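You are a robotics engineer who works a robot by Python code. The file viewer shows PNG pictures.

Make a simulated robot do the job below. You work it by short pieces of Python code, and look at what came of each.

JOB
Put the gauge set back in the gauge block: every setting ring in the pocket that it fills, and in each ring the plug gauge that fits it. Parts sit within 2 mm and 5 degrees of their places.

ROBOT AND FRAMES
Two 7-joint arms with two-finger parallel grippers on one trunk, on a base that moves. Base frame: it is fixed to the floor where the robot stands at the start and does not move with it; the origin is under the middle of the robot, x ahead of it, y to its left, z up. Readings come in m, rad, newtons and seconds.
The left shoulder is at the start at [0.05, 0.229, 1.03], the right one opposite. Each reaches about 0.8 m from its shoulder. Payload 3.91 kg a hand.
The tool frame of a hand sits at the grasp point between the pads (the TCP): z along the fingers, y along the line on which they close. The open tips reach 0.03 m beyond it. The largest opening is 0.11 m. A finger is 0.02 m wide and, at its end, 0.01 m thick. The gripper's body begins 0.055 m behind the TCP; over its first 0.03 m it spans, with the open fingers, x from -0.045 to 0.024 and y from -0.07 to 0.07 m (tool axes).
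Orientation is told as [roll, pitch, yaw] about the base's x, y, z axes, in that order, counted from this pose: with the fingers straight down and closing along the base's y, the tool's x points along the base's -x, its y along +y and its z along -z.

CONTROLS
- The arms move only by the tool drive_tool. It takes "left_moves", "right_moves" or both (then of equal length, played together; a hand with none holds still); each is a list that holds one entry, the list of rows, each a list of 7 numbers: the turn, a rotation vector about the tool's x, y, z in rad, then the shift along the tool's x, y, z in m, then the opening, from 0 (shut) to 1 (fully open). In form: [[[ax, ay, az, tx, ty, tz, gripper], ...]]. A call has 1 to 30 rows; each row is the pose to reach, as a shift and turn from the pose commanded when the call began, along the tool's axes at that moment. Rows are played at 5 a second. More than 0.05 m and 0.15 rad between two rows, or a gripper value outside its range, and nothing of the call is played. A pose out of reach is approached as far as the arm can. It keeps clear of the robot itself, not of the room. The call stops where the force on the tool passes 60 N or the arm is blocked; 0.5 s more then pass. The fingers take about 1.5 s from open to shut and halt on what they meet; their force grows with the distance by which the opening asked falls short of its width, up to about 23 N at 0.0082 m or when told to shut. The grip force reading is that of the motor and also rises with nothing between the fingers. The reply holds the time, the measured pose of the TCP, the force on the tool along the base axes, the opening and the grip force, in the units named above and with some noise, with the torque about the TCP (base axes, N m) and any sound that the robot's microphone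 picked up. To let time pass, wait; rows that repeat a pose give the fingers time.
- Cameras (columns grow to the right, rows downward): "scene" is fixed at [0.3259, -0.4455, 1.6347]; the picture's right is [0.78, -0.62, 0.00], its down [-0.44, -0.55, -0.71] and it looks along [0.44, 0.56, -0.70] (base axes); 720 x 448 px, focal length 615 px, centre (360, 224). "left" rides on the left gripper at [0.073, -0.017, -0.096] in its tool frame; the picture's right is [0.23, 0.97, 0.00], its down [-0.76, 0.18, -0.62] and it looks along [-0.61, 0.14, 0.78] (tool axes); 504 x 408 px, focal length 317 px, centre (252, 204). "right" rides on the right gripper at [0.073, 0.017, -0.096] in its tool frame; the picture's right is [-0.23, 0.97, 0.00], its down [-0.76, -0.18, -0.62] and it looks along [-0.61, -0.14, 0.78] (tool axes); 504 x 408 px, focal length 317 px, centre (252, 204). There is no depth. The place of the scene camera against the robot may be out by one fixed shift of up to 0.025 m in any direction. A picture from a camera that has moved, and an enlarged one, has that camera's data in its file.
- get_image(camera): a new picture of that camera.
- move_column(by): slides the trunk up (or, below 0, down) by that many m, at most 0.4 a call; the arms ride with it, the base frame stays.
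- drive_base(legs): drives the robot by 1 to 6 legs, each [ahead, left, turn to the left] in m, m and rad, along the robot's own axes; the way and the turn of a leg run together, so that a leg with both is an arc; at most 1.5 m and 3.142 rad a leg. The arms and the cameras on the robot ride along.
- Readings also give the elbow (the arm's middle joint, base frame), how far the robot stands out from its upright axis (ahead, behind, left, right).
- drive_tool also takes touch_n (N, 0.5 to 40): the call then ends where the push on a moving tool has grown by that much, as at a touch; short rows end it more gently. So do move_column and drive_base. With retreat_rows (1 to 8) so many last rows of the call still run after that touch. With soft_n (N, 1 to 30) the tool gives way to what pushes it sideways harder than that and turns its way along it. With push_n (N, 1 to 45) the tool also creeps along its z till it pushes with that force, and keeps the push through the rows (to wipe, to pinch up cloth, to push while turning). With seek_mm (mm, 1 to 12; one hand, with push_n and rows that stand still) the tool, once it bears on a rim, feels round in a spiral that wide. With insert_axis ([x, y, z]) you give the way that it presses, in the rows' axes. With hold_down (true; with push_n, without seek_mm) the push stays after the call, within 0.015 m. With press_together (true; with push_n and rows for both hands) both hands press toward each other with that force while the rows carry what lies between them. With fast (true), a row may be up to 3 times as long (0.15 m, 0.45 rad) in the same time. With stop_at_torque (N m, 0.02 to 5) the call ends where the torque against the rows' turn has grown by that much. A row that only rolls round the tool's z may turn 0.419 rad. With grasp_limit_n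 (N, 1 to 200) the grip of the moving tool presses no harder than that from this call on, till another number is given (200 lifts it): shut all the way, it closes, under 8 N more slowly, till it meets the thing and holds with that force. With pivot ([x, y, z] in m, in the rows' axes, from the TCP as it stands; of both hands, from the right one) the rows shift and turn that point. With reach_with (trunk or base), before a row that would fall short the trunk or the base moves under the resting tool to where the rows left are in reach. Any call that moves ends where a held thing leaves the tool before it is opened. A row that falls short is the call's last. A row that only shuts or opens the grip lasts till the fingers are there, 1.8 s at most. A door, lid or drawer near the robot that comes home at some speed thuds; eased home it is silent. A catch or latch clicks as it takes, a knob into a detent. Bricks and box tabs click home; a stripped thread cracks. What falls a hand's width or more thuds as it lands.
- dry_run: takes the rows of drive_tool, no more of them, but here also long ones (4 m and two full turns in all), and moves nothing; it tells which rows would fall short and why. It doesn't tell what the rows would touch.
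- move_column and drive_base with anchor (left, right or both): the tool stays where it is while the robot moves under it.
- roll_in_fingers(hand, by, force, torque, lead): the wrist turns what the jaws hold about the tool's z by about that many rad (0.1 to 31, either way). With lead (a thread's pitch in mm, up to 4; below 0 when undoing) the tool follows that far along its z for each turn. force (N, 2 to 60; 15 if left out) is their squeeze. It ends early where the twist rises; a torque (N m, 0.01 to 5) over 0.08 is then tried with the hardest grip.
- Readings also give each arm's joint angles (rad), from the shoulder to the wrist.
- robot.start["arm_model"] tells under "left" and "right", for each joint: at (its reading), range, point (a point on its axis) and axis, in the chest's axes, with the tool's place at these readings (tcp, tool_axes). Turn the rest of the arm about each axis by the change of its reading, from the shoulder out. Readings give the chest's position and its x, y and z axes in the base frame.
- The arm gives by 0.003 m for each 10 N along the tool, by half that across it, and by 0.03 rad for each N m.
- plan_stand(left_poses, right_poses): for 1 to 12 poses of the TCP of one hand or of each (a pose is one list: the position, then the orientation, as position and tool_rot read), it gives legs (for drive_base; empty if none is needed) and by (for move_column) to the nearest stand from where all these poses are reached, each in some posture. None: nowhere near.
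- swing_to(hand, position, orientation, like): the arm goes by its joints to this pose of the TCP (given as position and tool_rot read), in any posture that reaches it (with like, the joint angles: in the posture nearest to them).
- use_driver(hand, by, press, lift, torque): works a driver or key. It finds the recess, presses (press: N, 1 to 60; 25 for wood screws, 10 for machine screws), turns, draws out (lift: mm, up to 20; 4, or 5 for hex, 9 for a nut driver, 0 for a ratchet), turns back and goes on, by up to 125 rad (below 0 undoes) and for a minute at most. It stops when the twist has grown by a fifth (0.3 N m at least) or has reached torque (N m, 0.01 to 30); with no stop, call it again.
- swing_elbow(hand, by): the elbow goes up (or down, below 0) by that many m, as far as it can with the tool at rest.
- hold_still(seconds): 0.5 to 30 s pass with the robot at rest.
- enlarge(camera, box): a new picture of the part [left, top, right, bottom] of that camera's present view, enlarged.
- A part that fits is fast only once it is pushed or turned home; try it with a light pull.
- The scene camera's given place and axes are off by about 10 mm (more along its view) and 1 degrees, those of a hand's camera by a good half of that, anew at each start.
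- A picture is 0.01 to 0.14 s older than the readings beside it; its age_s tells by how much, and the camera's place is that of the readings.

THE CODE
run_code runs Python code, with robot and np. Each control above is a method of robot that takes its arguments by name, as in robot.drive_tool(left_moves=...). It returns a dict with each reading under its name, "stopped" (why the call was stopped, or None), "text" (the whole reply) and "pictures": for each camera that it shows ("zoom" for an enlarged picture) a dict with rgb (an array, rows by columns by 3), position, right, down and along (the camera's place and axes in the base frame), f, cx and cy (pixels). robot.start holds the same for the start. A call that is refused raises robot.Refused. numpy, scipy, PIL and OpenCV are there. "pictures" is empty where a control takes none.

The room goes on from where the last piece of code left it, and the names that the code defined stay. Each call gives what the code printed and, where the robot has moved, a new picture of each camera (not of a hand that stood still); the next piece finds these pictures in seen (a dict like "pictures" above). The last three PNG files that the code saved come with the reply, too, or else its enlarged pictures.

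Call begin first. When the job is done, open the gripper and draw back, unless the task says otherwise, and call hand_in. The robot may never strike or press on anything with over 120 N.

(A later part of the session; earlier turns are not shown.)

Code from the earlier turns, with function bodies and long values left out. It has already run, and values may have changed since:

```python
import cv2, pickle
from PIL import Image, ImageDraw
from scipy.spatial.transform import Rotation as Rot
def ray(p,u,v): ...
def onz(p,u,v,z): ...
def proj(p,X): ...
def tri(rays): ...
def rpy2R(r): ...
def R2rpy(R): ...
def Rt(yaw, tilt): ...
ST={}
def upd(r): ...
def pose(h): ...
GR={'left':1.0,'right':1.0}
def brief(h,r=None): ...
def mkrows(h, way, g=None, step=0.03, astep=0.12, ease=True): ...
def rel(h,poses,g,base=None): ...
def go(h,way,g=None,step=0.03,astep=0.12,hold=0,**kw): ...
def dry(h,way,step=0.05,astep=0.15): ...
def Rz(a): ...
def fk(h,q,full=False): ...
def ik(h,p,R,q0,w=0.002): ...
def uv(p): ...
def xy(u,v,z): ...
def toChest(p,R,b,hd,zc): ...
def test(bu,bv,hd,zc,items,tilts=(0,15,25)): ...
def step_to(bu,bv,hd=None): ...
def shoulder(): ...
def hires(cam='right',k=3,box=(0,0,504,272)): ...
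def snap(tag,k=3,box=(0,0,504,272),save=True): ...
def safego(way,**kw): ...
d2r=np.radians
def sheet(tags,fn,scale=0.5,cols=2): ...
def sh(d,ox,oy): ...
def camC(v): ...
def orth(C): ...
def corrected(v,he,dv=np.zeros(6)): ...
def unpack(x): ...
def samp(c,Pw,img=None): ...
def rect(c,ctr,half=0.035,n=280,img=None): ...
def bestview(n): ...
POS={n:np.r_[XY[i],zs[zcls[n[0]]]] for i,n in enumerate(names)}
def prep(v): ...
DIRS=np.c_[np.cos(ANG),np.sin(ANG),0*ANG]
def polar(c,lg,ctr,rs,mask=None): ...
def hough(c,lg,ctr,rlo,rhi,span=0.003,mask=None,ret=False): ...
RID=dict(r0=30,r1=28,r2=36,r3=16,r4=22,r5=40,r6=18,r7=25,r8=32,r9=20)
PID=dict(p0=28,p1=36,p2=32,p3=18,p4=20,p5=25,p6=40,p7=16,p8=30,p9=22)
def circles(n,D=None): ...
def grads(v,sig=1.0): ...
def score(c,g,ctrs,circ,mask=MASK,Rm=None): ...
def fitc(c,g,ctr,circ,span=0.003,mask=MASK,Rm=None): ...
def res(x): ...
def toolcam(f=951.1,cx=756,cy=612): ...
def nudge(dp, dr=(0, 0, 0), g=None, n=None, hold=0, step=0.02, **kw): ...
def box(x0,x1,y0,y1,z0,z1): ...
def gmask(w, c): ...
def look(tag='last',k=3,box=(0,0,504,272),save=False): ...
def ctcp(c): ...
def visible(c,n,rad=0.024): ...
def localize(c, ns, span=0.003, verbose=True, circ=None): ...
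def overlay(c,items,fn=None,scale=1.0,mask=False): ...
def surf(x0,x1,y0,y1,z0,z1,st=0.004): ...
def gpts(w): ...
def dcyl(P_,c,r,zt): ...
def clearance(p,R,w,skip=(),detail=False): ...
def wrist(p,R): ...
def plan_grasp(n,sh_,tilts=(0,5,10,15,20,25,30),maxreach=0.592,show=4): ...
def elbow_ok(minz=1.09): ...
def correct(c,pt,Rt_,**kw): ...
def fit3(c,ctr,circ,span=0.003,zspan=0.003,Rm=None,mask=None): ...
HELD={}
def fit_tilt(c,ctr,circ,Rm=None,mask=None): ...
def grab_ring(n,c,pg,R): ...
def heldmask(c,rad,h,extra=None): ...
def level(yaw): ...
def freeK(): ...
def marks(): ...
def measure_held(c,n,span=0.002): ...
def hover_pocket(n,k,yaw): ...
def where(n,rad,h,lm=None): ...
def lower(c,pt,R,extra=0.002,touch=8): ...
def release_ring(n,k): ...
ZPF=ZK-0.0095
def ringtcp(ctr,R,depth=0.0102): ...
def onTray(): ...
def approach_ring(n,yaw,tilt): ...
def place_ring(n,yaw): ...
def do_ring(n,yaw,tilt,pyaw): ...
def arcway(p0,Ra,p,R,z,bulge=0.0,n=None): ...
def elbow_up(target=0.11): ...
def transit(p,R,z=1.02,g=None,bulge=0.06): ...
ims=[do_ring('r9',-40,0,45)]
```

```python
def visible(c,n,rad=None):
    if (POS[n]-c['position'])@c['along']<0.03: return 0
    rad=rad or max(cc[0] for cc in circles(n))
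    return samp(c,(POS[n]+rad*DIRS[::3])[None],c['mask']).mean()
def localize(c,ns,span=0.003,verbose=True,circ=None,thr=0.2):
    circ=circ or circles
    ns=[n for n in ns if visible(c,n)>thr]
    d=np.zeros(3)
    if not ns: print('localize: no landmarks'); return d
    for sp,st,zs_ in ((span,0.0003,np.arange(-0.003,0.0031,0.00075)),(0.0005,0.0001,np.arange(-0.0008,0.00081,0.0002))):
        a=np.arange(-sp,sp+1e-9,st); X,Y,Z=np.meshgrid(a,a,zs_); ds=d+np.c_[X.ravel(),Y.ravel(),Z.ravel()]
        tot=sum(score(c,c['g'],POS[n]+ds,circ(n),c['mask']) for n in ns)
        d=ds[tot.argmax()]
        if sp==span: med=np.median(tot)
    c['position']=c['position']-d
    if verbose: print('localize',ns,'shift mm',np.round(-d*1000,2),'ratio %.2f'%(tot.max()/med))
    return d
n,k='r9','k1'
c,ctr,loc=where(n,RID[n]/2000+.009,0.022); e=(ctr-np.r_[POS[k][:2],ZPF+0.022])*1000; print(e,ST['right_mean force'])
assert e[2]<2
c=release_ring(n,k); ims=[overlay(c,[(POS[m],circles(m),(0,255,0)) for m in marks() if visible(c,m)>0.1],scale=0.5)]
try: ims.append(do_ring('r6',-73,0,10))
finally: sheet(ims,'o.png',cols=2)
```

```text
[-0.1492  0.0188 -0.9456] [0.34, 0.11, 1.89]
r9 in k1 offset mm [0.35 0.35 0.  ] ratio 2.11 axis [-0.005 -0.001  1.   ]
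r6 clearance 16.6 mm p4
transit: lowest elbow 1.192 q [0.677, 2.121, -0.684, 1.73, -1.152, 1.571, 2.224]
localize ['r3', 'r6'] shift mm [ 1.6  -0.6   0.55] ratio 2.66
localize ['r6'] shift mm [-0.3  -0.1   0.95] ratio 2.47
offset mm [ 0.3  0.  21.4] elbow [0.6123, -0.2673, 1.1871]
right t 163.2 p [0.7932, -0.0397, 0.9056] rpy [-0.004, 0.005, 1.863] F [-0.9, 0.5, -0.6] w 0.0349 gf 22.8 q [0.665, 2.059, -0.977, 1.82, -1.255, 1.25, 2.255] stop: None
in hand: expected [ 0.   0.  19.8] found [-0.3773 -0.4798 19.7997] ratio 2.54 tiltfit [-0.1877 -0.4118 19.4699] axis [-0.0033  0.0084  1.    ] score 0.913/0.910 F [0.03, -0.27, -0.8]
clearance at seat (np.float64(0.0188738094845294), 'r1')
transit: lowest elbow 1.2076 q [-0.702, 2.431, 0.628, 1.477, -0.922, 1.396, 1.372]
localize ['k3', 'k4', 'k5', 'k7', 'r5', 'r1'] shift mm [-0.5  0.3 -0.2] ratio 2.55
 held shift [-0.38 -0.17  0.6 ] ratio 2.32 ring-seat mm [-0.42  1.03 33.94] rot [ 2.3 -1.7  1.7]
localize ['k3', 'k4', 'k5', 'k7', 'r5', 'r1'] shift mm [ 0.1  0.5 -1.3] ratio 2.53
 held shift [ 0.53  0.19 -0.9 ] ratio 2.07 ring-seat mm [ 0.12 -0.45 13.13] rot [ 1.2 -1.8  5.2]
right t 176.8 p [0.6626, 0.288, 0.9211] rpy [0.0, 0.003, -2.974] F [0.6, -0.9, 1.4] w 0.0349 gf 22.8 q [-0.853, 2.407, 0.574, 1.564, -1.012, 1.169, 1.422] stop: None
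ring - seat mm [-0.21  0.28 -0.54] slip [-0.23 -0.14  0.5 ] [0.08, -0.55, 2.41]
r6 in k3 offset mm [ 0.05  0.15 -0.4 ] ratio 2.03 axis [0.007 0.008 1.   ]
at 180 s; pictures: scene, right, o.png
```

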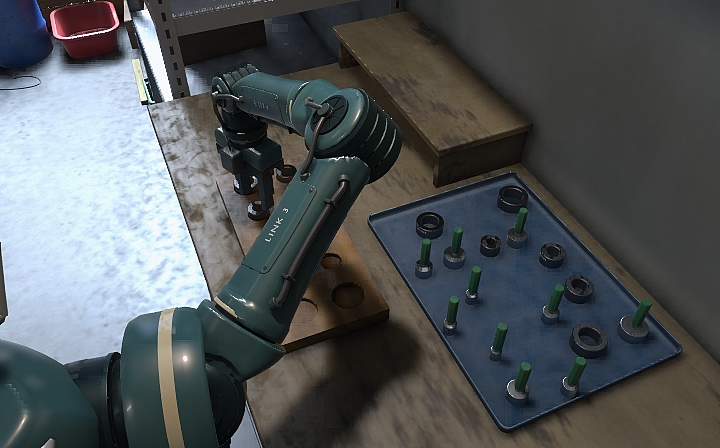

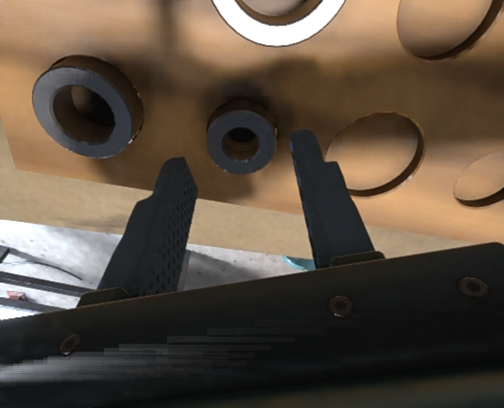

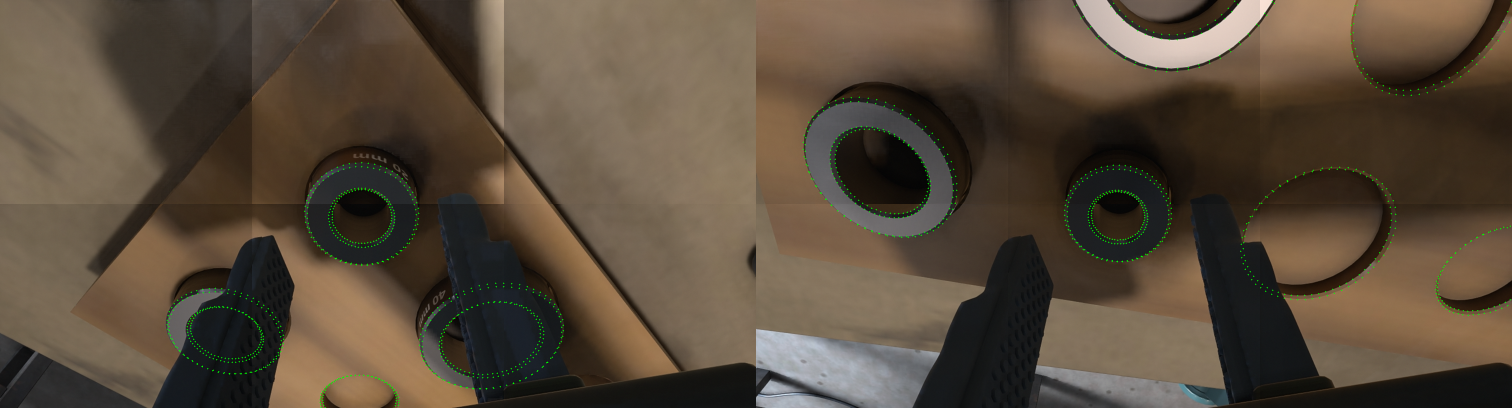

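```python
ims=[]
try: ims.append(do_ring('r3',10,0,30))
finally: sheet(ims or [np.zeros((10,10,3),np.uint8)],'o.png',cols=1)
print(uv(shoulder()))
for n in onTray(): print(n,[(a,b,float(c_),d,float(e)) for a,b,c_,d,e in plan_grasp(n,shoulder(),maxreach=0.583,show=5)])
```

```text
r3 clearance 18.7 mm p2
transit: lowest elbow 1.1526 q [-0.246, 1.946, 0.079, 0.939, -1.178, 1.642, 0.408]
localize ['r0', 'r3', 'r4', 'r7'] shift mm [-1.7 -0.4 -0.2] ratio 3.10
localize ['r3'] shift mm [-0.8  0.3  1.3] ratio 2.79
offset mm [ 0.4 -0.2 22.1] elbow [0.6795, -0.1702, 1.1428]
right t 193.1 p [0.9301, -0.0095, 0.9059] rpy [0.005, 0.001, -2.975] F [0.4, -0.8, 0.2] w 0.0332 gf 23.0 q [-0.314, 1.796, 0.016, 1.061, -1.237, 1.419, 0.476] stop: None
in hand: expected [ 0.   0.  19.8] found [-0.2289 -0.4475 20.1967] ratio 2.76 tiltfit [ 0.0131 -0.411  19.7913] axis [-0.0058  0.0138  0.9999] score 0.986/0.971 F [-0.23, -0.02, -1.12]
clearance at seat (np.float64(0.07807490292041926), 'p0')
transit: lowest elbow 1.2199 q [-0.016, 2.066, 0.098, 1.892, -1.08, 1.489, 0.951]
localize ['k4', 'k5', 'k6', 'k8', 'k9'] shift mm [0.7 0.5 0.2] ratio 2.32
 held shift [-0.09 -0.05  0.2 ] ratio 2.32 ring-seat mm [-0.98 -0.21 35.42] rot [ 3.4 -2.2  4.3]
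localize ['k4', 'k5', 'k6', 'k8'] shift mm [-0.9 -0.2 -0.2] ratio 2.54
 held shift [ 0.22  0.02 -0.2 ] ratio 2.03 ring-seat mm [-0.05  0.24 12.2 ] rot [-0.4  3.3  2.9]
right t 205.6 p [0.6945, 0.1218, 0.9204] rpy [0.006, -0.002, -2.623] F [0.2, -2.0, 4.5] w 0.0332 gf 22.9 q [-0.161, 1.974, 0.009, 1.977, -1.257, 1.279, 1.016] stop: None
ring - seat mm [0.33 0.24 0.36] slip [ 0.04  0.03 -0.3 ] [-0.23, -1.13, 4.62]
r3 in k6 offset mm [0.25 0.   0.  ] ratio 1.97 axis [-0.004 -0.002  1.   ]
[0.3966 0.0216 1.0756]
r0 [(19, 0, 20.5, 'p1', 0.525), (29, 0, 20.8, 'p1', 0.525), (9, 0, 20.5, 'p1', 0.525), (39, 0, 24.4, 'p1', 0.525), (-1, 0, 20.7, 'p1', 0.525)]
r2 [(-9, 30, 4.3, 'p2', 0.569), (21, 25, 2.8, 'p2', 0.58), (41, 30, 3.6, 'p2', 0.578), (31, 30, 0.6, 'p2', 0.569), (1, 25, -0.7, 'p2', 0.58)]
r4 [(50, 10, 16.3, 'p2', 0.582), (50, 15, 16.4, 'p2', 0.571), (60, 15, 18.8, 'wall', 0.579), (-40, 10, 12.8, 'p2', 0.577), (-50, 10, 12.8, 'p2', 0.582)]
r7 [(-47, 5, 16.5, 'wall', 0.572), (-57, 5, 17.9, 'p5', 0.574), (53, 5, 17.0, 'p5', 0.577), (-67, 5, 17.4, 'p5', 0.577), (63, 5, 17.5, 'p5', 0.58)]
r8 [(-26, 0, 14.2, 'p5', 0.534), (-36, 0, 20.3, 'p5', 0.534), (-46, 0, 20.5, 'p5', 0.534), (-56, 0, 20.9, 'p5', 0.534), (-66, 0, 22.3, 'p5', 0.534)]
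at 209 s; pictures: scene, right, o.png
```

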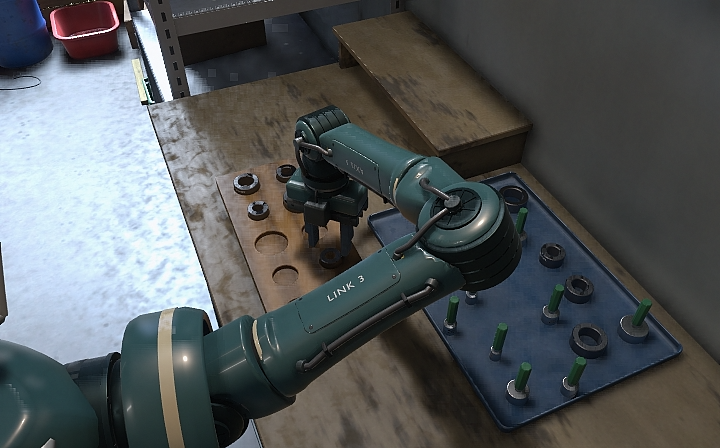

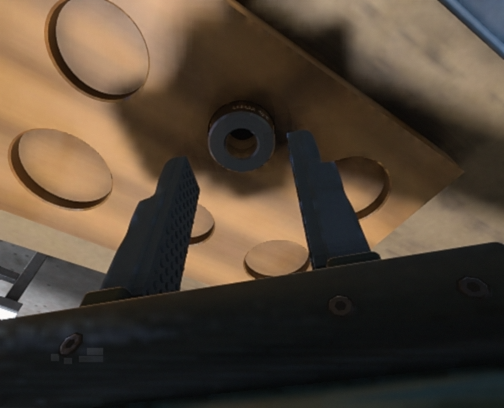

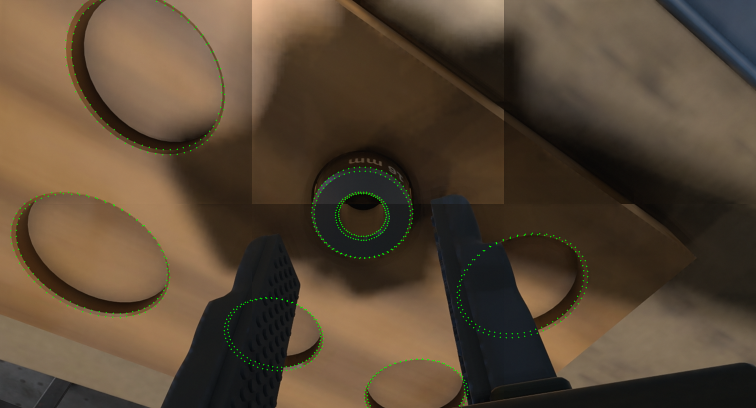

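```python
_arcway=arcway
def arcway(p0,Ra,p,R,z,bulge=0.0,n=None):
    way=_arcway(p0,Ra,p,R,z,bulge,n)
    cl=min((clearance(a,b,GR['right']*0.11,skip=(HELD.get('n'),)) for a,b in way),key=lambda x:x[0])
    if cl[0]<0.012: raise RuntimeError('path clearance %s'%(cl,))
    return way
ims=[]
try:
    ims.append(do_ring('r7',-57,5,20))
    ims.append(do_ring('r8',-45,0,20))
finally: sheet(ims or [np.zeros((10,10,3),np.uint8)],'o.png',cols=2)
```

```text
r7 clearance 17.8 mm p5
transit: lowest elbow 1.177 q [0.01, 1.93, -0.353, 0.684, -1.161, 1.613, 1.201]
localize ['r4', 'r7', 'r8'] shift mm [-0.4 -0.8  0. ] ratio 3.02
localize ['r7'] shift mm [-0.1  0.6 -0.2] ratio 2.89
offset mm [-0.5  0.7 22.1] elbow [0.6682, -0.204, 1.1456]
right t 222.1 p [0.968, -0.1595, 0.9082] rpy [-0.004, 0.08, 2.152] F [0.6, -0.2, 0.2] w 0.0421 gf 22.9 q [0.201, 1.806, -0.667, 0.84, -1.164, 1.372, 1.267] stop: None
in hand: expected [ 0.8282 -0.     20.5334] found [ 1.174  -0.4427 21.3668] ratio 2.91 tiltfit [ 1.1447 -0.4385 21.3237] axis [-0.0039 -0.0029  1.    ] score 1.066/1.057 F [0.04, 0.16, -1.62]
clearance at seat (np.float64(0.01371051660471772), 'r5')
transit: lowest elbow 1.2078 q [-0.333, 2.243, 0.286, 1.709, -1.021, 1.339, 1.103]
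localize ['k4', 'k5', 'k7', 'k8', 'r5', 'r6', 'r3'] shift mm [-0.3  -1.1  -0.35] ratio 2.56
 held shift [-0.37 -0.12  0.47] ratio 2.14 ring-seat mm [-0.71  0.35 34.75] rot [ 5.6 -5.9  3.8]
localize ['k4', 'k5', 'k8', 'r5', 'r6', 'r3'] shift mm [-0.8   0.6   0.75] ratio 2.83
 held shift [ 0.11  0.03 -0.19] ratio 2.08 ring-seat mm [ 0.19 -0.51 12.7 ] rot [-2.5  2.2  3.1]
right t 235.8 p [0.7115, 0.1926, 0.9225] rpy [-0.003, 0.081, -2.791] F [0.0, 0.3, 0.0] w 0.0421 gf 23.1 q [-0.511, 2.199, 0.236, 1.799, -1.161, 1.101, 1.18] stop: None
ring - seat mm [ 0.02 -0.03 -0.59] slip [0.09 0.03 0.01] [-0.38, 0.12, 0.56]
r7 in k4 offset mm [ 0.15  0.   -0.4 ] ratio 1.97 axis [-0.001  0.002  1.   ]
r8 clearance 20.5 mm p5
transit: lowest elbow 1.1846 q [0.675, 2.122, -1.0, 1.051, -1.086, 1.576, 0.991]
localize ['r8'] shift mm [-0.4  1.1  0.9] ratio 3.47
localize ['r8'] shift mm [0.1 0.  0.4] ratio 3.15
offset mm [ 0.7  1.  22. ] elbow [0.6133, -0.2768, 1.171]
right t 252.0 p [0.9025, -0.231, 0.9059] rpy [-0.009, 0.004, 2.358] F [0.0, -0.5, -0.3] w 0.0488 gf 23.1 q [0.822, 2.042, -1.337, 1.159, -1.084, 1.297, 1.016] stop: None
in hand: expected [ 0.   0.  19.8] found [-0.0321 -0.5322 19.6044] ratio 2.87 tiltfit [-0.0303 -0.4887 19.6252] axis [-0.0036 -0.0018  1.    ] score 1.209/1.202 F [0.16, 0.14, -1.94]
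clearance at seat (np.float64(0.023292183844439644), 'r3')
transit: lowest elbow 1.1861 q [0.564, 2.049, -0.372, 2.096, -1.103, 1.56, 1.096]
localize ['k7', 'k8', 'k9', 'r3'] shift mm [0.4 0.8 0.2] ratio 3.02
 held shift [ 0.09  0.03 -0.2 ] ratio 2.29 ring-seat mm [ 0.14 -0.86 36.31] rot [ 0.1  6.6 -0.5]
localize ['k7', 'k8', 'k9', 'r3'] shift mm [ 0.4 -0.9  0.2] ratio 3.17
 held shift [-0.27  0.01  0.5 ] ratio 2.17 ring-seat mm [-0.34 -0.32 12.69] rot [-5.9 -1.1 -0.8]
STOPPED: stopped in row 10 (right hand): the force on the tool changed by as much as was asked; the commanded pose now lies on the row's line, as far along as the tool got
right t 265.7 p [0.6745, 0.0459, 0.9201] rpy [-0.015, 0.005, -2.794] F [0.4, -0.2, 0.4] w 0.0488 gf 22.7 q [0.536, 2.0, -0.649, 2.197, -1.309, 1.288, 1.141] stop: stopped in row 10 (right hand): the force on the tool changed by as much as was asked; the commanded pose now lies on the row's line, as far along as the tool got
ring - seat mm [0.14 0.   0.09] slip [ 0.13 -0.06 -0.2 ] [0.18, 0.2, 0.43]
r8 in k8 offset mm [0.1 0.  0. ] ratio 2.03 axis [-0.     0.003  1.   ]
at 269 s; pictures: scene, right, o.png
```

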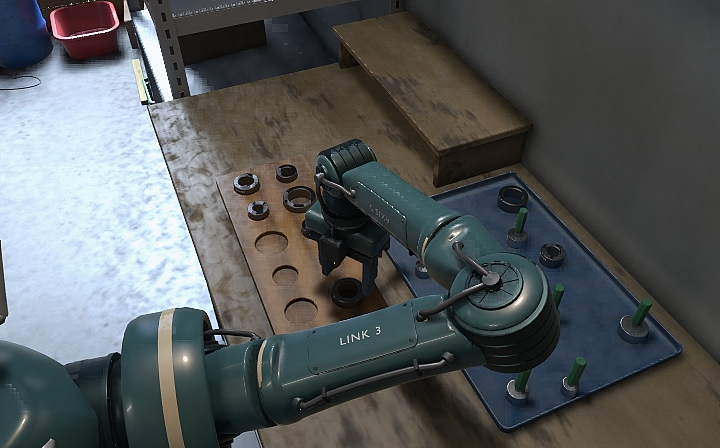

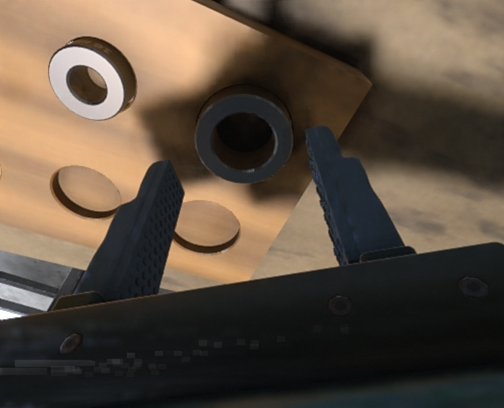

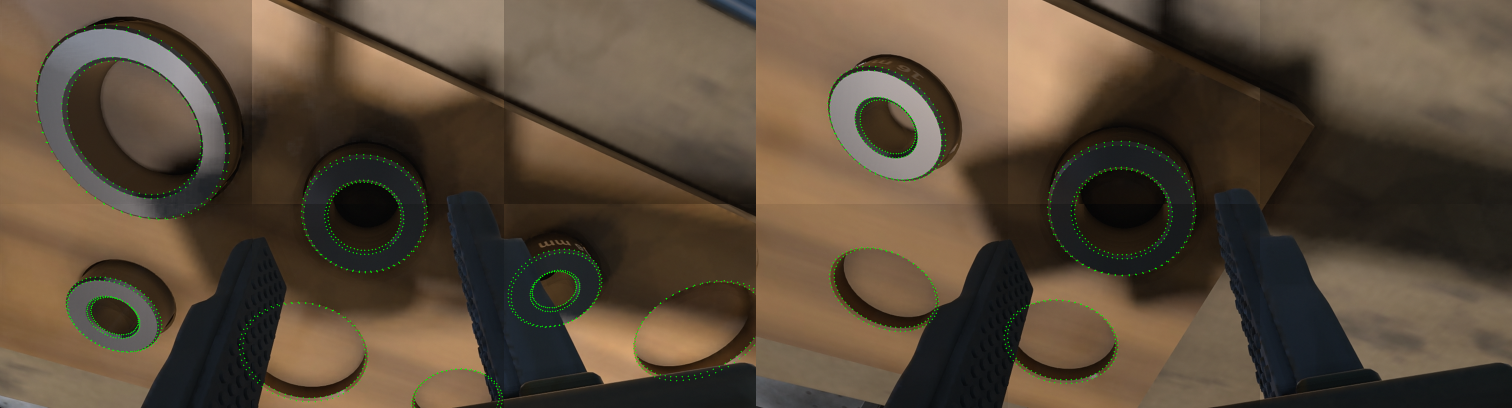

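```python
ims=[]
try:
    ims.append(do_ring('r0',20,0,30))
    ims.append(do_ring('r4',50,11,30))
finally: sheet(ims or [np.zeros((10,10,3),np.uint8)],'o.png',cols=2)
```

```text
r0 clearance 20.5 mm p1
transit: lowest elbow 1.2034 q [-0.428, 2.061, 0.227, 1.107, -1.059, 1.564, 0.487]
localize ['r0'] shift mm [-0.8   0.8   0.95] ratio 2.71
localize ['r0'] shift mm [-0.7  -0.2   1.15] ratio 2.79
offset mm [ 0.2 -0.1 21.5] elbow [0.6781, -0.1254, 1.1727]
right t 280.1 p [0.8838, 0.0886, 0.9071] rpy [-0.003, -0.003, -2.797] F [-0.4, -0.7, 0.1] w 0.047 gf 22.6 q [-0.593, 1.969, 0.192, 1.211, -1.091, 1.304, 0.527] stop: None
in hand: expected [ 0.   0.  19.8] found [-0.1434 -0.4764 20.7014] ratio 2.77 tiltfit [-0.0584 -0.5106 20.6136] axis [0.0006 0.0082 1.    ] score 0.987/0.972 F [0.29, -0.04, -1.98]
clearance at seat (np.float64(0.020067790208702946), 'r8')
transit: lowest elbow 1.1849 q [0.445, 1.951, -0.094, 2.278, -1.059, 1.618, 1.234]
localize ['k7', 'k9', 'r8'] shift mm [-0.7  -0.1  -0.75] ratio 2.96
 held shift [ 0.22  0.01 -0.4 ] ratio 2.19 ring-seat mm [ 1.45  1.16 35.2 ] rot [-2.2  4.2  6.7]
localize ['k7', 'k9', 'r8'] shift mm [-0.8 -0.8  0.4] ratio 3.00
 held shift [-0.  0.  0.] ratio 2.07 ring-seat mm [-0.26 -0.62 12.23] rot [ 3.3 -1.3  0.2]
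STOPPED: stopped in row 10 (right hand): the force on the tool changed by as much as was asked; the commanded pose now lies on the row's line, as far along as the tool got
right t 292.9 p [0.6009, 0.0666, 0.9208] rpy [-0.003, 0.0, -2.619] F [-0.5, 0.1, -0.5] w 0.047 gf 23.6 q [0.422, 1.892, -0.419, 2.389, -1.351, 1.37, 1.283] stop: stopped in row 10 (right hand): the force on the tool changed by as much as was asked; the commanded pose now lies on the row's line, as far along as the tool got
ring - seat mm [0.38 0.02 0.3 ] slip [-0. -0. -0.] [-0.25, -0.06, 0.28]
r0 in k9 offset mm [ 0.3 -0.1  0.1] ratio 2.03 axis [0.005 0.006 1.   ]
r4 clearance 16.5 mm p2
transit: lowest elbow 1.1329 q [-0.241, 1.976, -0.286, 0.618, -0.789, 1.456, -0.686]
localize ['r4'] shift mm [-1.3   0.3   0.55] ratio 2.39
localize ['r4'] shift mm [0.5  0.2  0.55] ratio 2.30
offset mm [ 0.5 -0.2 21.7] elbow [0.676, -0.1798, 1.1512]
right t 310.8 p [0.9885, -0.0923, 0.9072] rpy [0.002, 0.194, -2.266] F [-0.3, -0.6, -0.1] w 0.0394 gf 22.9 q [-0.157, 1.827, -0.414, 0.794, -0.862, 1.21, -0.639] stop: None
in hand: expected [ 1.655  -0.     21.4858] found [ 1.6439 -0.4286 21.38  ] ratio 2.75 tiltfit [ 1.4264 -0.4593 21.721 ] axis [0.0067 0.0051 1.    ] score 1.131/1.123 F [0.05, 0.15, -1.32]
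clearance at seat (np.float64(0.02108960027358078), 'r0')
transit: lowest elbow 1.2496 q [0.051, 2.307, 0.096, 2.203, -1.058, 1.201, 1.213]
localize ['k5', 'k7', 'r3', 'r8', 'r0'] shift mm [-0.3   0.1  -0.75] ratio 2.95
 held shift [-0.12 -0.05  0.18] ratio 2.31 ring-seat mm [-1.86 -0.49 34.76] rot [2.1 2.3 4.1]
localize ['k5', 'r3', 'r8', 'r0'] shift mm [-0.4  0.4 -0.2] ratio 3.15
 held shift [-0.04 -0.    0.2 ] ratio 2.28 ring-seat mm [ 0.59 -0.33 11.88] rot [ 2.3  3.6 -4.6]
right t 324.5 p [0.615, 0.1389, 0.9227] rpy [0.009, 0.196, -2.611] F [-0.3, -0.8, 2.4] w 0.0394 gf 22.7 q [-0.19, 2.292, 0.007, 2.309, -1.361, 0.929, 1.422] stop: None
ring - seat mm [-0.01  0.27  0.23] slip [ 0.04  0.   -0.2 ] [0.52, -1.12, 2.94]
r4 in k7 offset mm [0.1  0.25 0.2 ] ratio 2.07 axis [-0.002  0.002  1.   ]
at 328 s; pictures: scene, right, o.png
```

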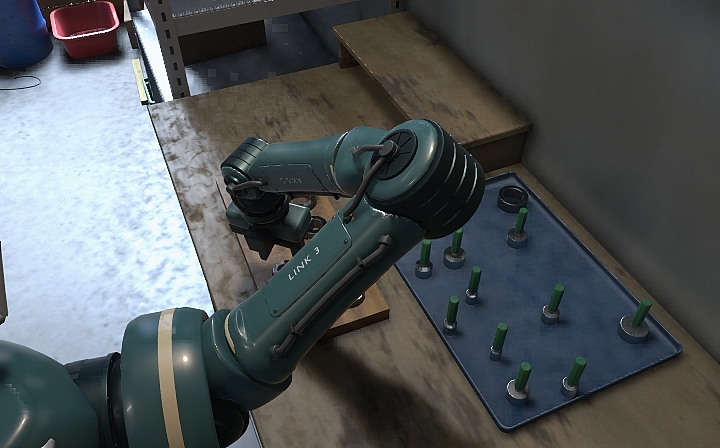

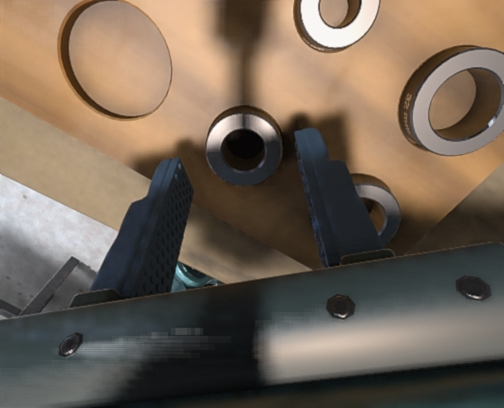

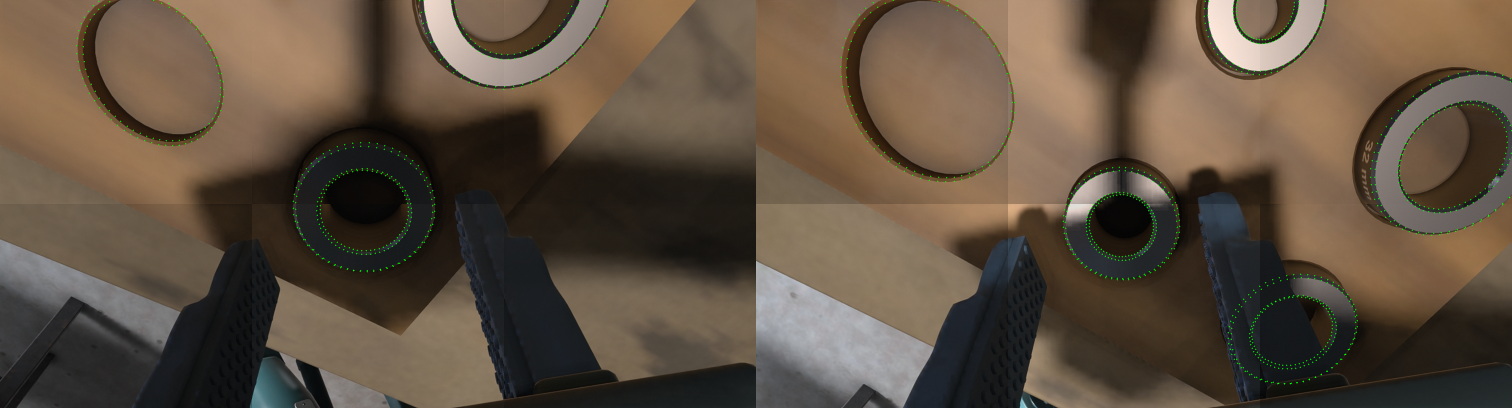

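```python
nudge([0,0,0.05]); r=upd(robot.move_column(by=0.035)); print(ST['chest position'],r['stopped'])
PH=0.0555; PDEPTH=0.036
def plugtcp(ctr,R): return np.array(ctr)+[0,0,PH-PDEPTH]-R[:,2]*0.03
n='p2'; R=Rt(d2r(5),d2r(14)); pg=plugtcp(POS[n],R); print(clearance(pg,R,0.034,skip=(n,)))
transit(pg,R,z=1.045,g=0.7)
go('right',[(pg+[0,0,0.05],R)],hold=1)
c=look(); localize(c,['r2','p0','p1','p2','p3','p5'])
overlay(c,[(POS[m],circles(m),(255,0,0)) for m in ['r2','p0','p1','p2','p3','p5'] if visible(c,m)>0.1],'o.png')
z=robot.enlarge(camera='right',box=[190,80,316,182])['pictures']['zoom']; Image.fromarray(cv2.resize(z['rgb'],None,fx=2,fy=2,interpolation=cv2.INTER_CUBIC)).save('z.png')
```

```text
[0.16, -0.0324, 1.1101] None
(np.float64(0.03779862035593707), 'wall')
transit: lowest elbow 1.226 q [-0.08, 1.983, -0.213, 1.026, -1.178, 1.325, 0.485]
localize ['r2', 'p1', 'p2', 'p5'] shift mm [-0.2  0.4 -0.2] ratio 2.25
at 337 s; pictures: scene, right, left, o.png, z.png
```

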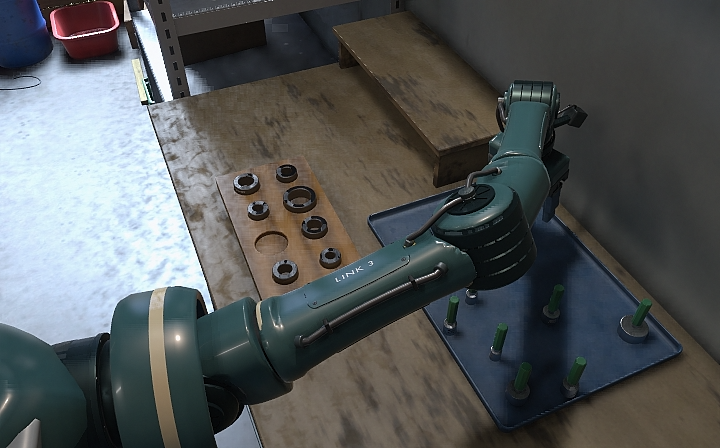

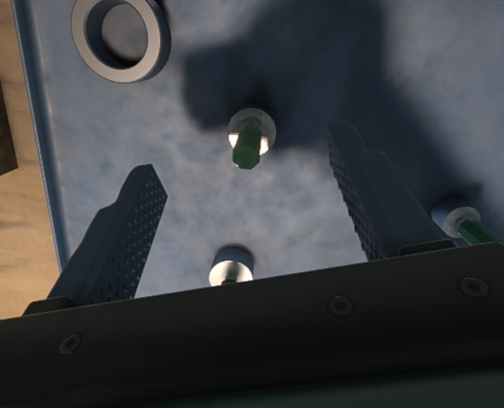

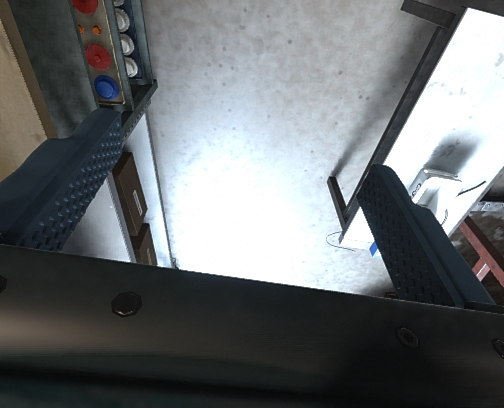

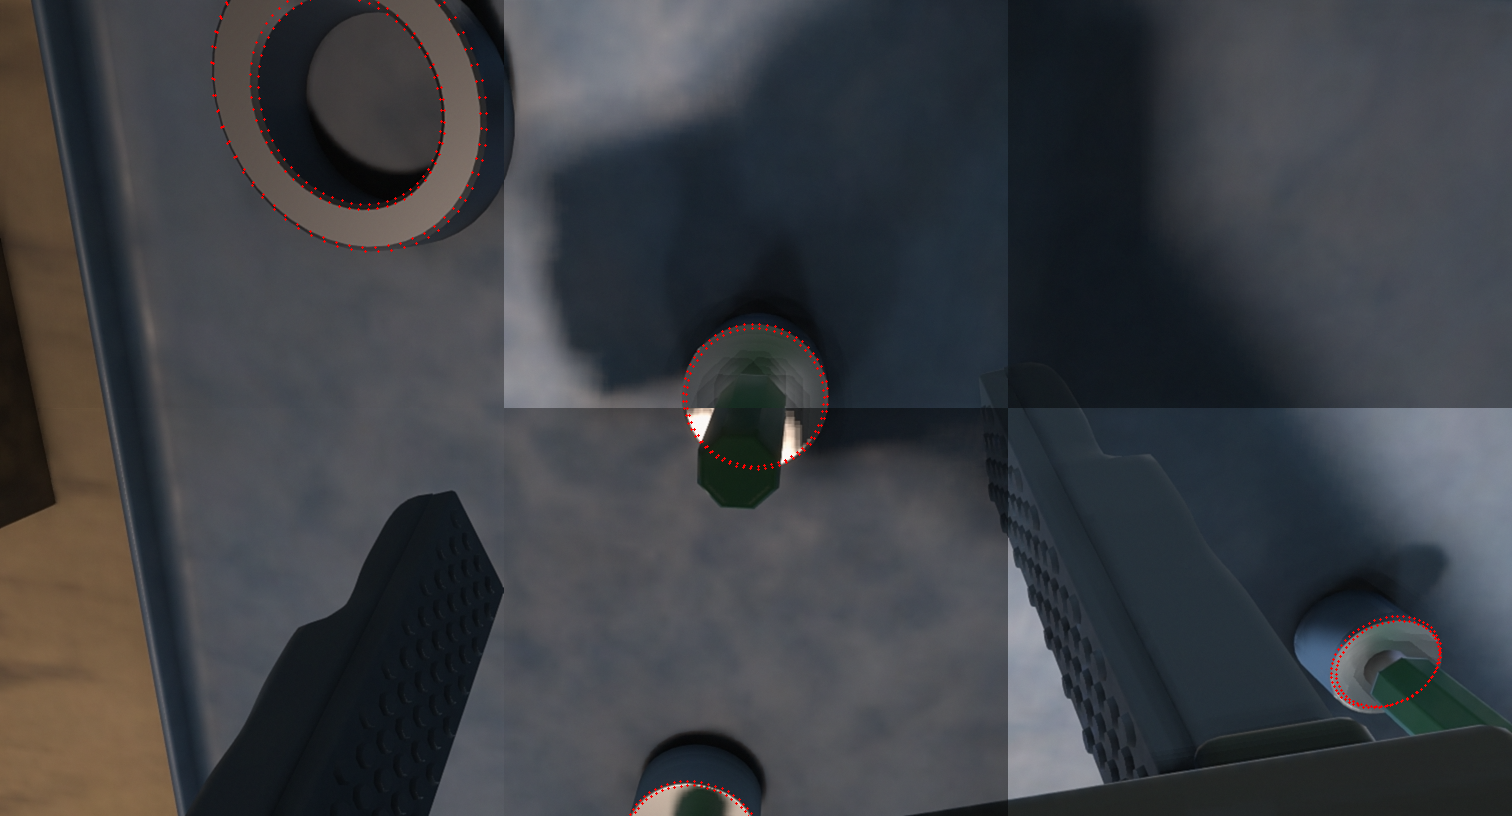

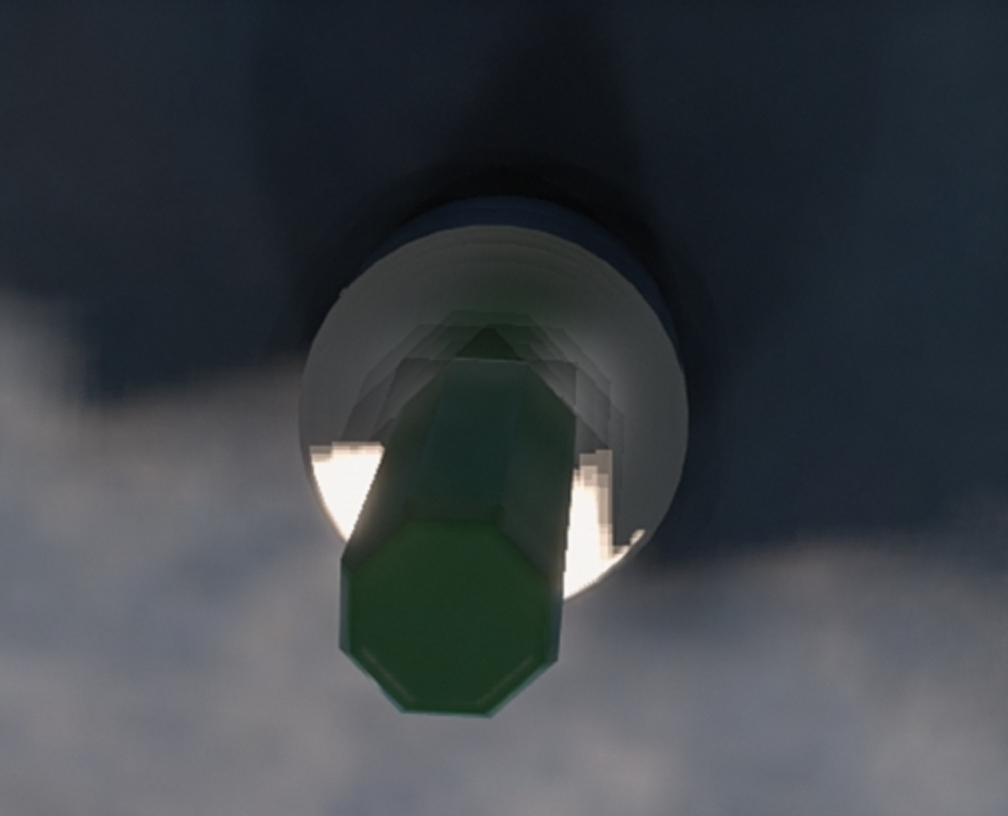

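```python
def scoreP(c,ctrs,base,tang,mask):
    g=c['g']; m=ctrs[len(ctrs)//2]
    tg=proj(c,m+base+tang*1e-4)-proj(c,m+base); nr=np.c_[tg[:,1],-tg[:,0]]; nr/=np.linalg.norm(nr,axis=1)[:,None]+1e-12
    q=(proj(c,ctrs[:,None,:]+base[None])-0.5).astype(np.float32)
    gx=cv2.remap(g[0],q[...,0],q[...,1],cv2.INTER_LINEAR); gy=cv2.remap(g[1],q[...,0],q[...,1],cv2.INTER_LINEAR)
    e=np.sqrt(np.linalg.norm(gx*nr[None,:,0,None]+gy*nr[None,:,1,None],axis=2))
    if mask is not None: e=e*cv2.remap(mask,q[...,0],q[...,1],cv2.INTER_NEAREST)
    return e.mean(1)
def octa(af,phi,dz=0):
    b=[];t=[]
    for i in range(8):
        a=phi+i*np.pi/4; nn=np.array([np.cos(a),np.sin(a),0]); tt=np.array([-np.sin(a),np.cos(a),0])
        for s_ in np.linspace(-0.85,0.85,8): b.append(nn*af/2+tt*s_*af/2*np.tan(np.pi/8)+[0,0,dz]); t.append(tt)
    return np.array(b),np.array(t)
def grid(sp,st,zs_=(0,)):
    a=np.arange(-sp,sp+1e-9,st); X,Y,Z=np.meshgrid(a,a,zs_); return np.c_[X.ravel(),Y.ravel(),Z.ravel()]
best=[]
for D in np.arange(29,34.1,0.25):
    ds=POS['p2']+grid(0.001,0.0001); sc=score(c,c['g'],ds,[(D/2000,-0.0005,1)],c['mask']); best.append((round(float(sc.max()),3),D,np.round((ds[sc.argmax()]-POS['p2'])*1000,1)))
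print(*sorted(best,key=lambda x:-x[0])[:5],sep='\n')
best=[]
for af in np.arange(0.011,0.0151,0.00025):
    for phi in np.arange(0,45,2.5):
        ds=POS['p2']+[0,0,0.054]+grid(0.002,0.0002); sc=scoreP(c,ds,*octa(af,d2r(phi)),c['mask']); best.append((round(float(sc.max()),3),af,phi,np.round((ds[sc.argmax()]-POS['p2'])*1000,1)))
print(*sorted(best,key=lambda x:-x[0])[:5],sep='\n')
```

```text
(0.455, np.float64(31.5), array([0.1, 0. , 0. ]))
(0.453, np.float64(31.75), array([0.1, 0. , 0. ]))
(0.435, np.float64(32.0), array([0. , 0.1, 0. ]))
(0.432, np.float64(31.25), array([ 0.2, -0.1,  0. ]))
(0.41, np.float64(32.25), array([-0.2,  0.2,  0. ]))
(0.484, np.float64(0.013750000000000002), np.float64(35.0), array([ 0. ,  0.2, 54. ]))
(0.483, np.float64(0.013750000000000002), np.float64(32.5), array([ 0. ,  0.2, 54. ]))
(0.481, np.float64(0.013500000000000002), np.float64(32.5), array([ 0. ,  0.2, 54. ]))
(0.48, np.float64(0.013500000000000002), np.float64(35.0), array([ 0. ,  0.2, 54. ]))
(0.47, np.float64(0.013750000000000002), np.float64(30.0), array([ 0.2,  0.2, 54. ]))
at 337 s; pictures: none, as the robot has not moved
```

```python
PS=['p%d'%i for i in range(10)]; PHI={}; PLACED={}
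HZ=0.054; AF=0.0137
_circ=circles
def circles(n,D=None):
    if n[0]=='p':
        d=((D or PID[n])-0.3)/2000; return [(d,-0.0005,1.5)]
    return _circ(n,D)
def fit_plug(c,n,ctr=None,span=0.003,phis=None,zs_=(0,)):
    ctr=POS[n] if ctr is None else ctr
    ds=ctr+grid(span,0.0002,zs_); sb=score(c,c['g'],ds,circles(n),c['mask']); best=None
    for phi in (np.arange(0,45,3.) if phis is None else phis):
        sc=sb+1.5*scoreP(c,ds,*octa(AF,d2r(phi),HZ),c['mask'])
        if best is None or sc.max()>best[0]: best=(sc.max(),phi,ds[sc.argmax()],sc.max()/np.median(sc))
    return best[2],best[1],best[3]
def plug_overlay(c,n,ctr,phi,top=None,im=None):
    im=c['rgb'].copy() if im is None else im
    top=ctr+[0,0,HZ] if top is None else top
    r=(PID[n]-0.3)/2000; ax=(top-ctr)/HZ
    for q in (proj(c,ctr+DIRS[::2]*r-[0,0,.0005]),proj(c,ctr+DIRS[::4]*r-ax*.019),proj(c,top+octa(AF,d2r(phi))[0][::2])):
        for x,y in q-0.5: cv2.circle(im,(int(round(x)),int(round(y))),1,(255,60,60),-1)
    return im
def trayPlugs(): return [m for m in PS if m not in PLACED and m!=HELD.get('n')]
def approach_plug(n,yaw,tilt,skiptransit=False):
    R=Rt(d2r(yaw),d2r(tilt)); pg=plugtcp(POS[n],R)
    if not skiptransit: transit(pg,R,z=1.045,g=0.5)
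    go('right',[(pg+[0,0,0.055],R)],hold=1,g=0.5)
    c=look(); ctr,phi,ratio=fit_plug(c,n,span=0.004); print(n,'seen offset',np.round((ctr-POS[n])*1000,1),'phi',phi,'ratio %.2f'%ratio)
    if ratio<1.4: raise RuntimeError('poor plug fit')
    yaw=yaw+((phi-yaw+22.5)%45-22.5); R=Rt(d2r(yaw),d2r(tilt)); pg=plugtcp(ctr,R)
    cl=clearance(pg,R,0.034,skip=(n,)); print('yaw',yaw,'clearance %.1f %s'%(cl[0]*1000,cl[1]))
    if cl[0]<0.008: raise RuntimeError('clearance')
    correct(c,pg+[0,0,0.055],R,g=0.034/0.11,hold=1); elbow_ok()
    c=look(); ctr,phi,ratio=fit_plug(c,n,ctr=ctr,span=0.003,phis=[phi-3,phi,phi+3]); pg=plugtcp(ctr,R)
    print('second look offset',np.round((ctcp(c)[0]-pg)*1000,1),'ratio %.2f'%ratio)
    r=correct(c,pg+[0,0,0.005],R,step=0.012,hold=1,touch_n=5)
    if r['stopped']: raise RuntimeError('touch')
    c=look(); ctr,phi,ratio=fit_plug(c,n,ctr=ctr,span=0.003,phis=[phi-3,phi,phi+3],zs_=np.arange(-0.002,0.0021,0.0005)); pg=plugtcp(ctr,R)
    print('third look offset',np.round((ctcp(c)[0]-pg)*1000,1),'z',ctr[2],'ratio %.2f'%ratio)
    return c,pg,R,ctr,phi
def plug_inhand(c,n,span=0.002):
    p,Rn=ctcp(c); c0=p+Rn@HELD['loc']; t0_=p+Rn@HELD['top']
    phi=np.arctan2(Rn[1,1],Rn[0,1]); r=(PID[n]-0.3)/2000
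    away=c0-c['position']; away[2]=0; away/=np.linalg.norm(away); near=((DIRS@away)<-0.15).astype(float)
    ds=t0_+grid(span,0.0001); best=None
    for dphi in (-6,-3,0,3,6):
        st=scoreP(c,ds,*octa(AF,phi+d2r(dphi)),None)
        if best is None or st.max()>best[0]: best=(st.max(),ds[st.argmax()],st.max()/np.median(st),dphi)
    top=best[1]
    ds=c0+grid(span,0.0001); sb=score(c,c['g'],ds,[(r,-0.0005,1.5),(r,-0.019,0.7,near)],c['mask']); ctr=ds[sb.argmax()]
    return Rn.T@(ctr-p),Rn.T@(top-p),sb.max()/np.median(sb),best[2],np.degrees(phi)+best[3]
def grab_plug(n,c,pg,R,ctr):
    r=correct(c,pg,R,step=0.005,hold=1)
    nudge([0,0,0],g=0.017/0.11,n=1); nudge([0,0,0],g=0.0,n=1); nudge([0,0,0],n=2); brief('right')
    w=ST['right_width']*1000
    if abs(w-13)>2.5: raise RuntimeError('width %f'%w)
    nudge([0,0,0.02],step=0.007,hold=1)
    loc=R.T@(ctr-pg); loc[1]=-0.0005; top=loc+R.T@np.array([0,0,HZ])
    HELD.update(n=n,loc=loc,top=top,ax=R.T@np.array([0,0,1.]),R=R)
    c=look(); l2,t2,r1,r2,phi=plug_inhand(c,n); p,Rn=ctcp(c)
    print('in hand: body',np.round((l2-loc)*1000,2),'top',np.round((t2-top)*1000,2),'ratios %.2f %.2f'%(r1,r2),'F',ST['right_mean force'])
    HELD.update(loc=l2,top=t2)
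    return c,plug_overlay(c,n,p+Rn@l2,phi,p+Rn@t2)
c,pg,R,ctr,phi=approach_plug('p2',0,14,skiptransit=True)
im1=plug_overlay(c,'p2',ctr,phi)
c,im2=grab_plug('p2',c,pg,R,ctr)
sheet([im1[200:,450:1050],im2[200:,450:1050]],'o.png')
```

```text
p2 seen offset [ 0.  -0.8  0. ] phi 33.0 ratio 2.95
yaw -12.0 clearance 45.2 wall
second look offset [-0.2  0.1 56.3] ratio 2.92
third look offset [ 0.6 -0.4  4.9] z 0.8829413312360491 ratio 3.06
right t 344.5 p [0.9728, -0.0231, 0.9324] rpy [0.005, 0.246, 2.933] F [0.0, -0.2, -1.2] w 0.0136 gf 22.9 q [-0.323, 1.899, -0.199, 1.086, -1.225, 1.117, 0.878] stop: None
in hand: body [-0.51 -0.09 -0.13] top [-0.63 -0.17 -0.16] ratios 2.52 2.07 F [0.22, -0.08, -1.73]
at 346 s; pictures: scene, right, o.png
```

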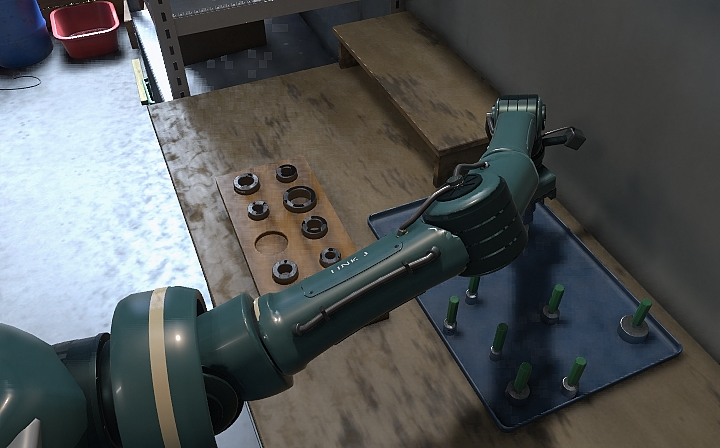

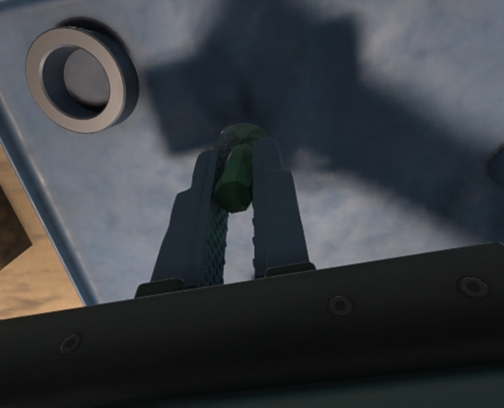

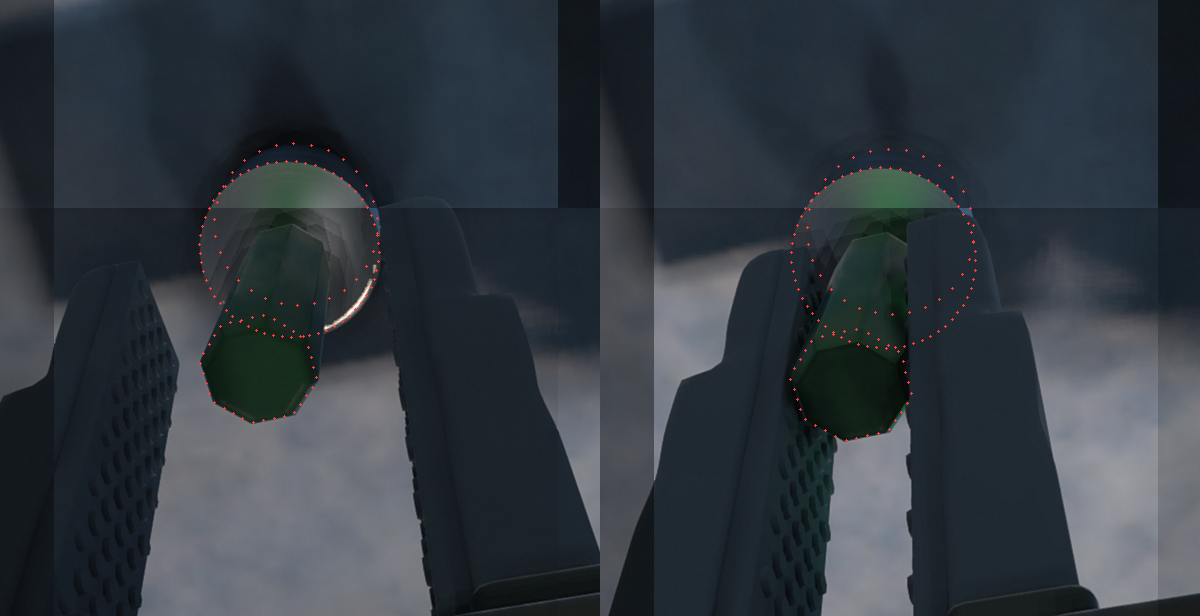

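```python
ROF={p:[r for r in RID if RID[r]==PID[p]][0] for p in PID}
def plugmask(c,n):
    p,Rn=ctcp(c); ctr=p+Rn@HELD['loc']; r=PID[n]/2000+0.0006; m=c['mask'].copy()
    def fill(ctr,r,z0,z1): cv2.fillConvexPoly(m,cv2.convexHull(np.round(proj(c,np.vstack([ctr+DIRS*r+[0,0,z0],ctr+DIRS*r+[0,0,z1]]))).astype(np.int32)),0)
    fill(ctr,r,0.0005,-0.0205); fill(ctr,0.008,0,0.056)
    for o in PLACED:
        if (POS[o]-c['position'])@c['along']>0.06 and np.linalg.norm(POS[o]-ctr)<0.2: fill(POS[o],0.008,0,0.056)
    return m
def where_plug(n,verbose=True):
    c=look(); l2,t2,r1,r2,phi=plug_inhand(c,n,span=0.0015)
    full=c['mask']; c['mask']=plugmask(c,n); localize(c,marks(),verbose=verbose,thr=0.15)
    # the target ring alone, in the plane
    rn=ROF[n]; ds=POS[rn]+grid(0.0012,0.0001); sc=score(c,c['g'],ds,circles(rn),c['mask']); ring=ds[sc.argmax()]
    vis=visible(c,rn); c['mask']=full
    p,Rn=ctcp(c)
    if verbose: print('  ring alone',np.round((ring-POS[rn])*1000,2),'vis %.2f ratio %.2f'%(vis,sc.max()/np.median(sc)),'| slip body',np.round((l2-HELD['loc'])*1000,2),'top',np.round((t2-HELD['top'])*1000,2),'ratios %.2f %.2f'%(r1,r2))
    im=overlay(c,[(POS[m],circles(m),(0,255,0)) for m in marks() if visible(c,m)>0.1]); im=plug_overlay(c,n,p+Rn@l2,phi,p+Rn@t2,im)
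    return c,l2,t2,ring,im
def hover_ring(n,yaw):
    rn=ROF[n]; R=level(yaw); seat=POS[rn]+[0,0,-0.002]; pt=seat-R@HELD['loc']
    cl=clearance(pt,R,0.03,skip=(n,)); print('clearance at seat %.1f %s'%(cl[0]*1000,cl[1]))
    if cl[0]<0.008: raise RuntimeError('clearance')
    transit(pt,R,z=1.045)
    go('right',[(pt+[0,0,0.045],R)],hold=1)
    for it in range(3):
        c,l2,t2,ring,im=where_plug(n); p,Rn=ctcp(c)
        if np.linalg.norm(l2-HELD['loc'])>0.0012: 
            Image.fromarray(im).save('o.png'); raise RuntimeError('held part moved')
        loc=(l2+HELD['loc'])/2
        tgt=(ring+POS[rn])/2 if np.linalg.norm(ring-POS[rn])<0.0009 else POS[rn]
        seat=tgt+[0,0,-0.002]; pt=seat-R@loc; e=p+Rn@loc-seat
        print('  plug-seat mm',np.round(e*1000,2),'lean mrad',np.round((Rn@(t2-l2))[:2]/HZ*1000,1))
        if e[2]<0.03 and np.linalg.norm(e[:2])<0.0012: break
        if it<2: correct(c,pt+[0,0,0.026],R,step=0.01,hold=1,touch_n=5)
    return c,pt,R,im
c,pt,R,im=hover_ring('p2',25); brief('right')
sheet([im],'o.png',cols=1)
```

```text
clearance at seat 15.0 r8
transit: lowest elbow 1.254 q [0.56, 2.311, -0.478, 2.302, -1.189, 1.192, 1.045]
localize ['k5', 'r3', 'r7', 'r8', 'r4'] shift mm [-1.3   0.8   0.35] ratio 3.43
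  ring alone [0.1 0.  0. ] vis 0.65 ratio 1.59 | slip body [-0.13  0.05 -0.03] top [ 0.04 -0.09  0.01] ratios 1.96 1.70
  plug-seat mm [ 0.04 -0.67 46.32] lean mrad [-0.6  4. ]
localize ['k5', 'r3', 'r7', 'r8', 'r4'] shift mm [-0.4  0.1  1.3] ratio 3.35
  ring alone [0.1 0.  0. ] vis 0.57 ratio 1.74 | slip body [-0.13 -0.18 -0.03] top [ 0.04 -0.09  0.01] ratios 1.83 1.69
  plug-seat mm [-0.33 -0.   25.46] lean mrad [ 3.3 -1.6]
right t 353.8 p [0.6685, 0.0438, 0.9742] rpy [-0.001, 0.243, -2.704] F [-0.5, -0.3, -1.5] w 0.0136 gf 22.9 q [0.463, 2.234, -0.621, 2.379, -1.428, 1.018, 1.189] stop: None
at 354 s; pictures: scene, right, o.png
```

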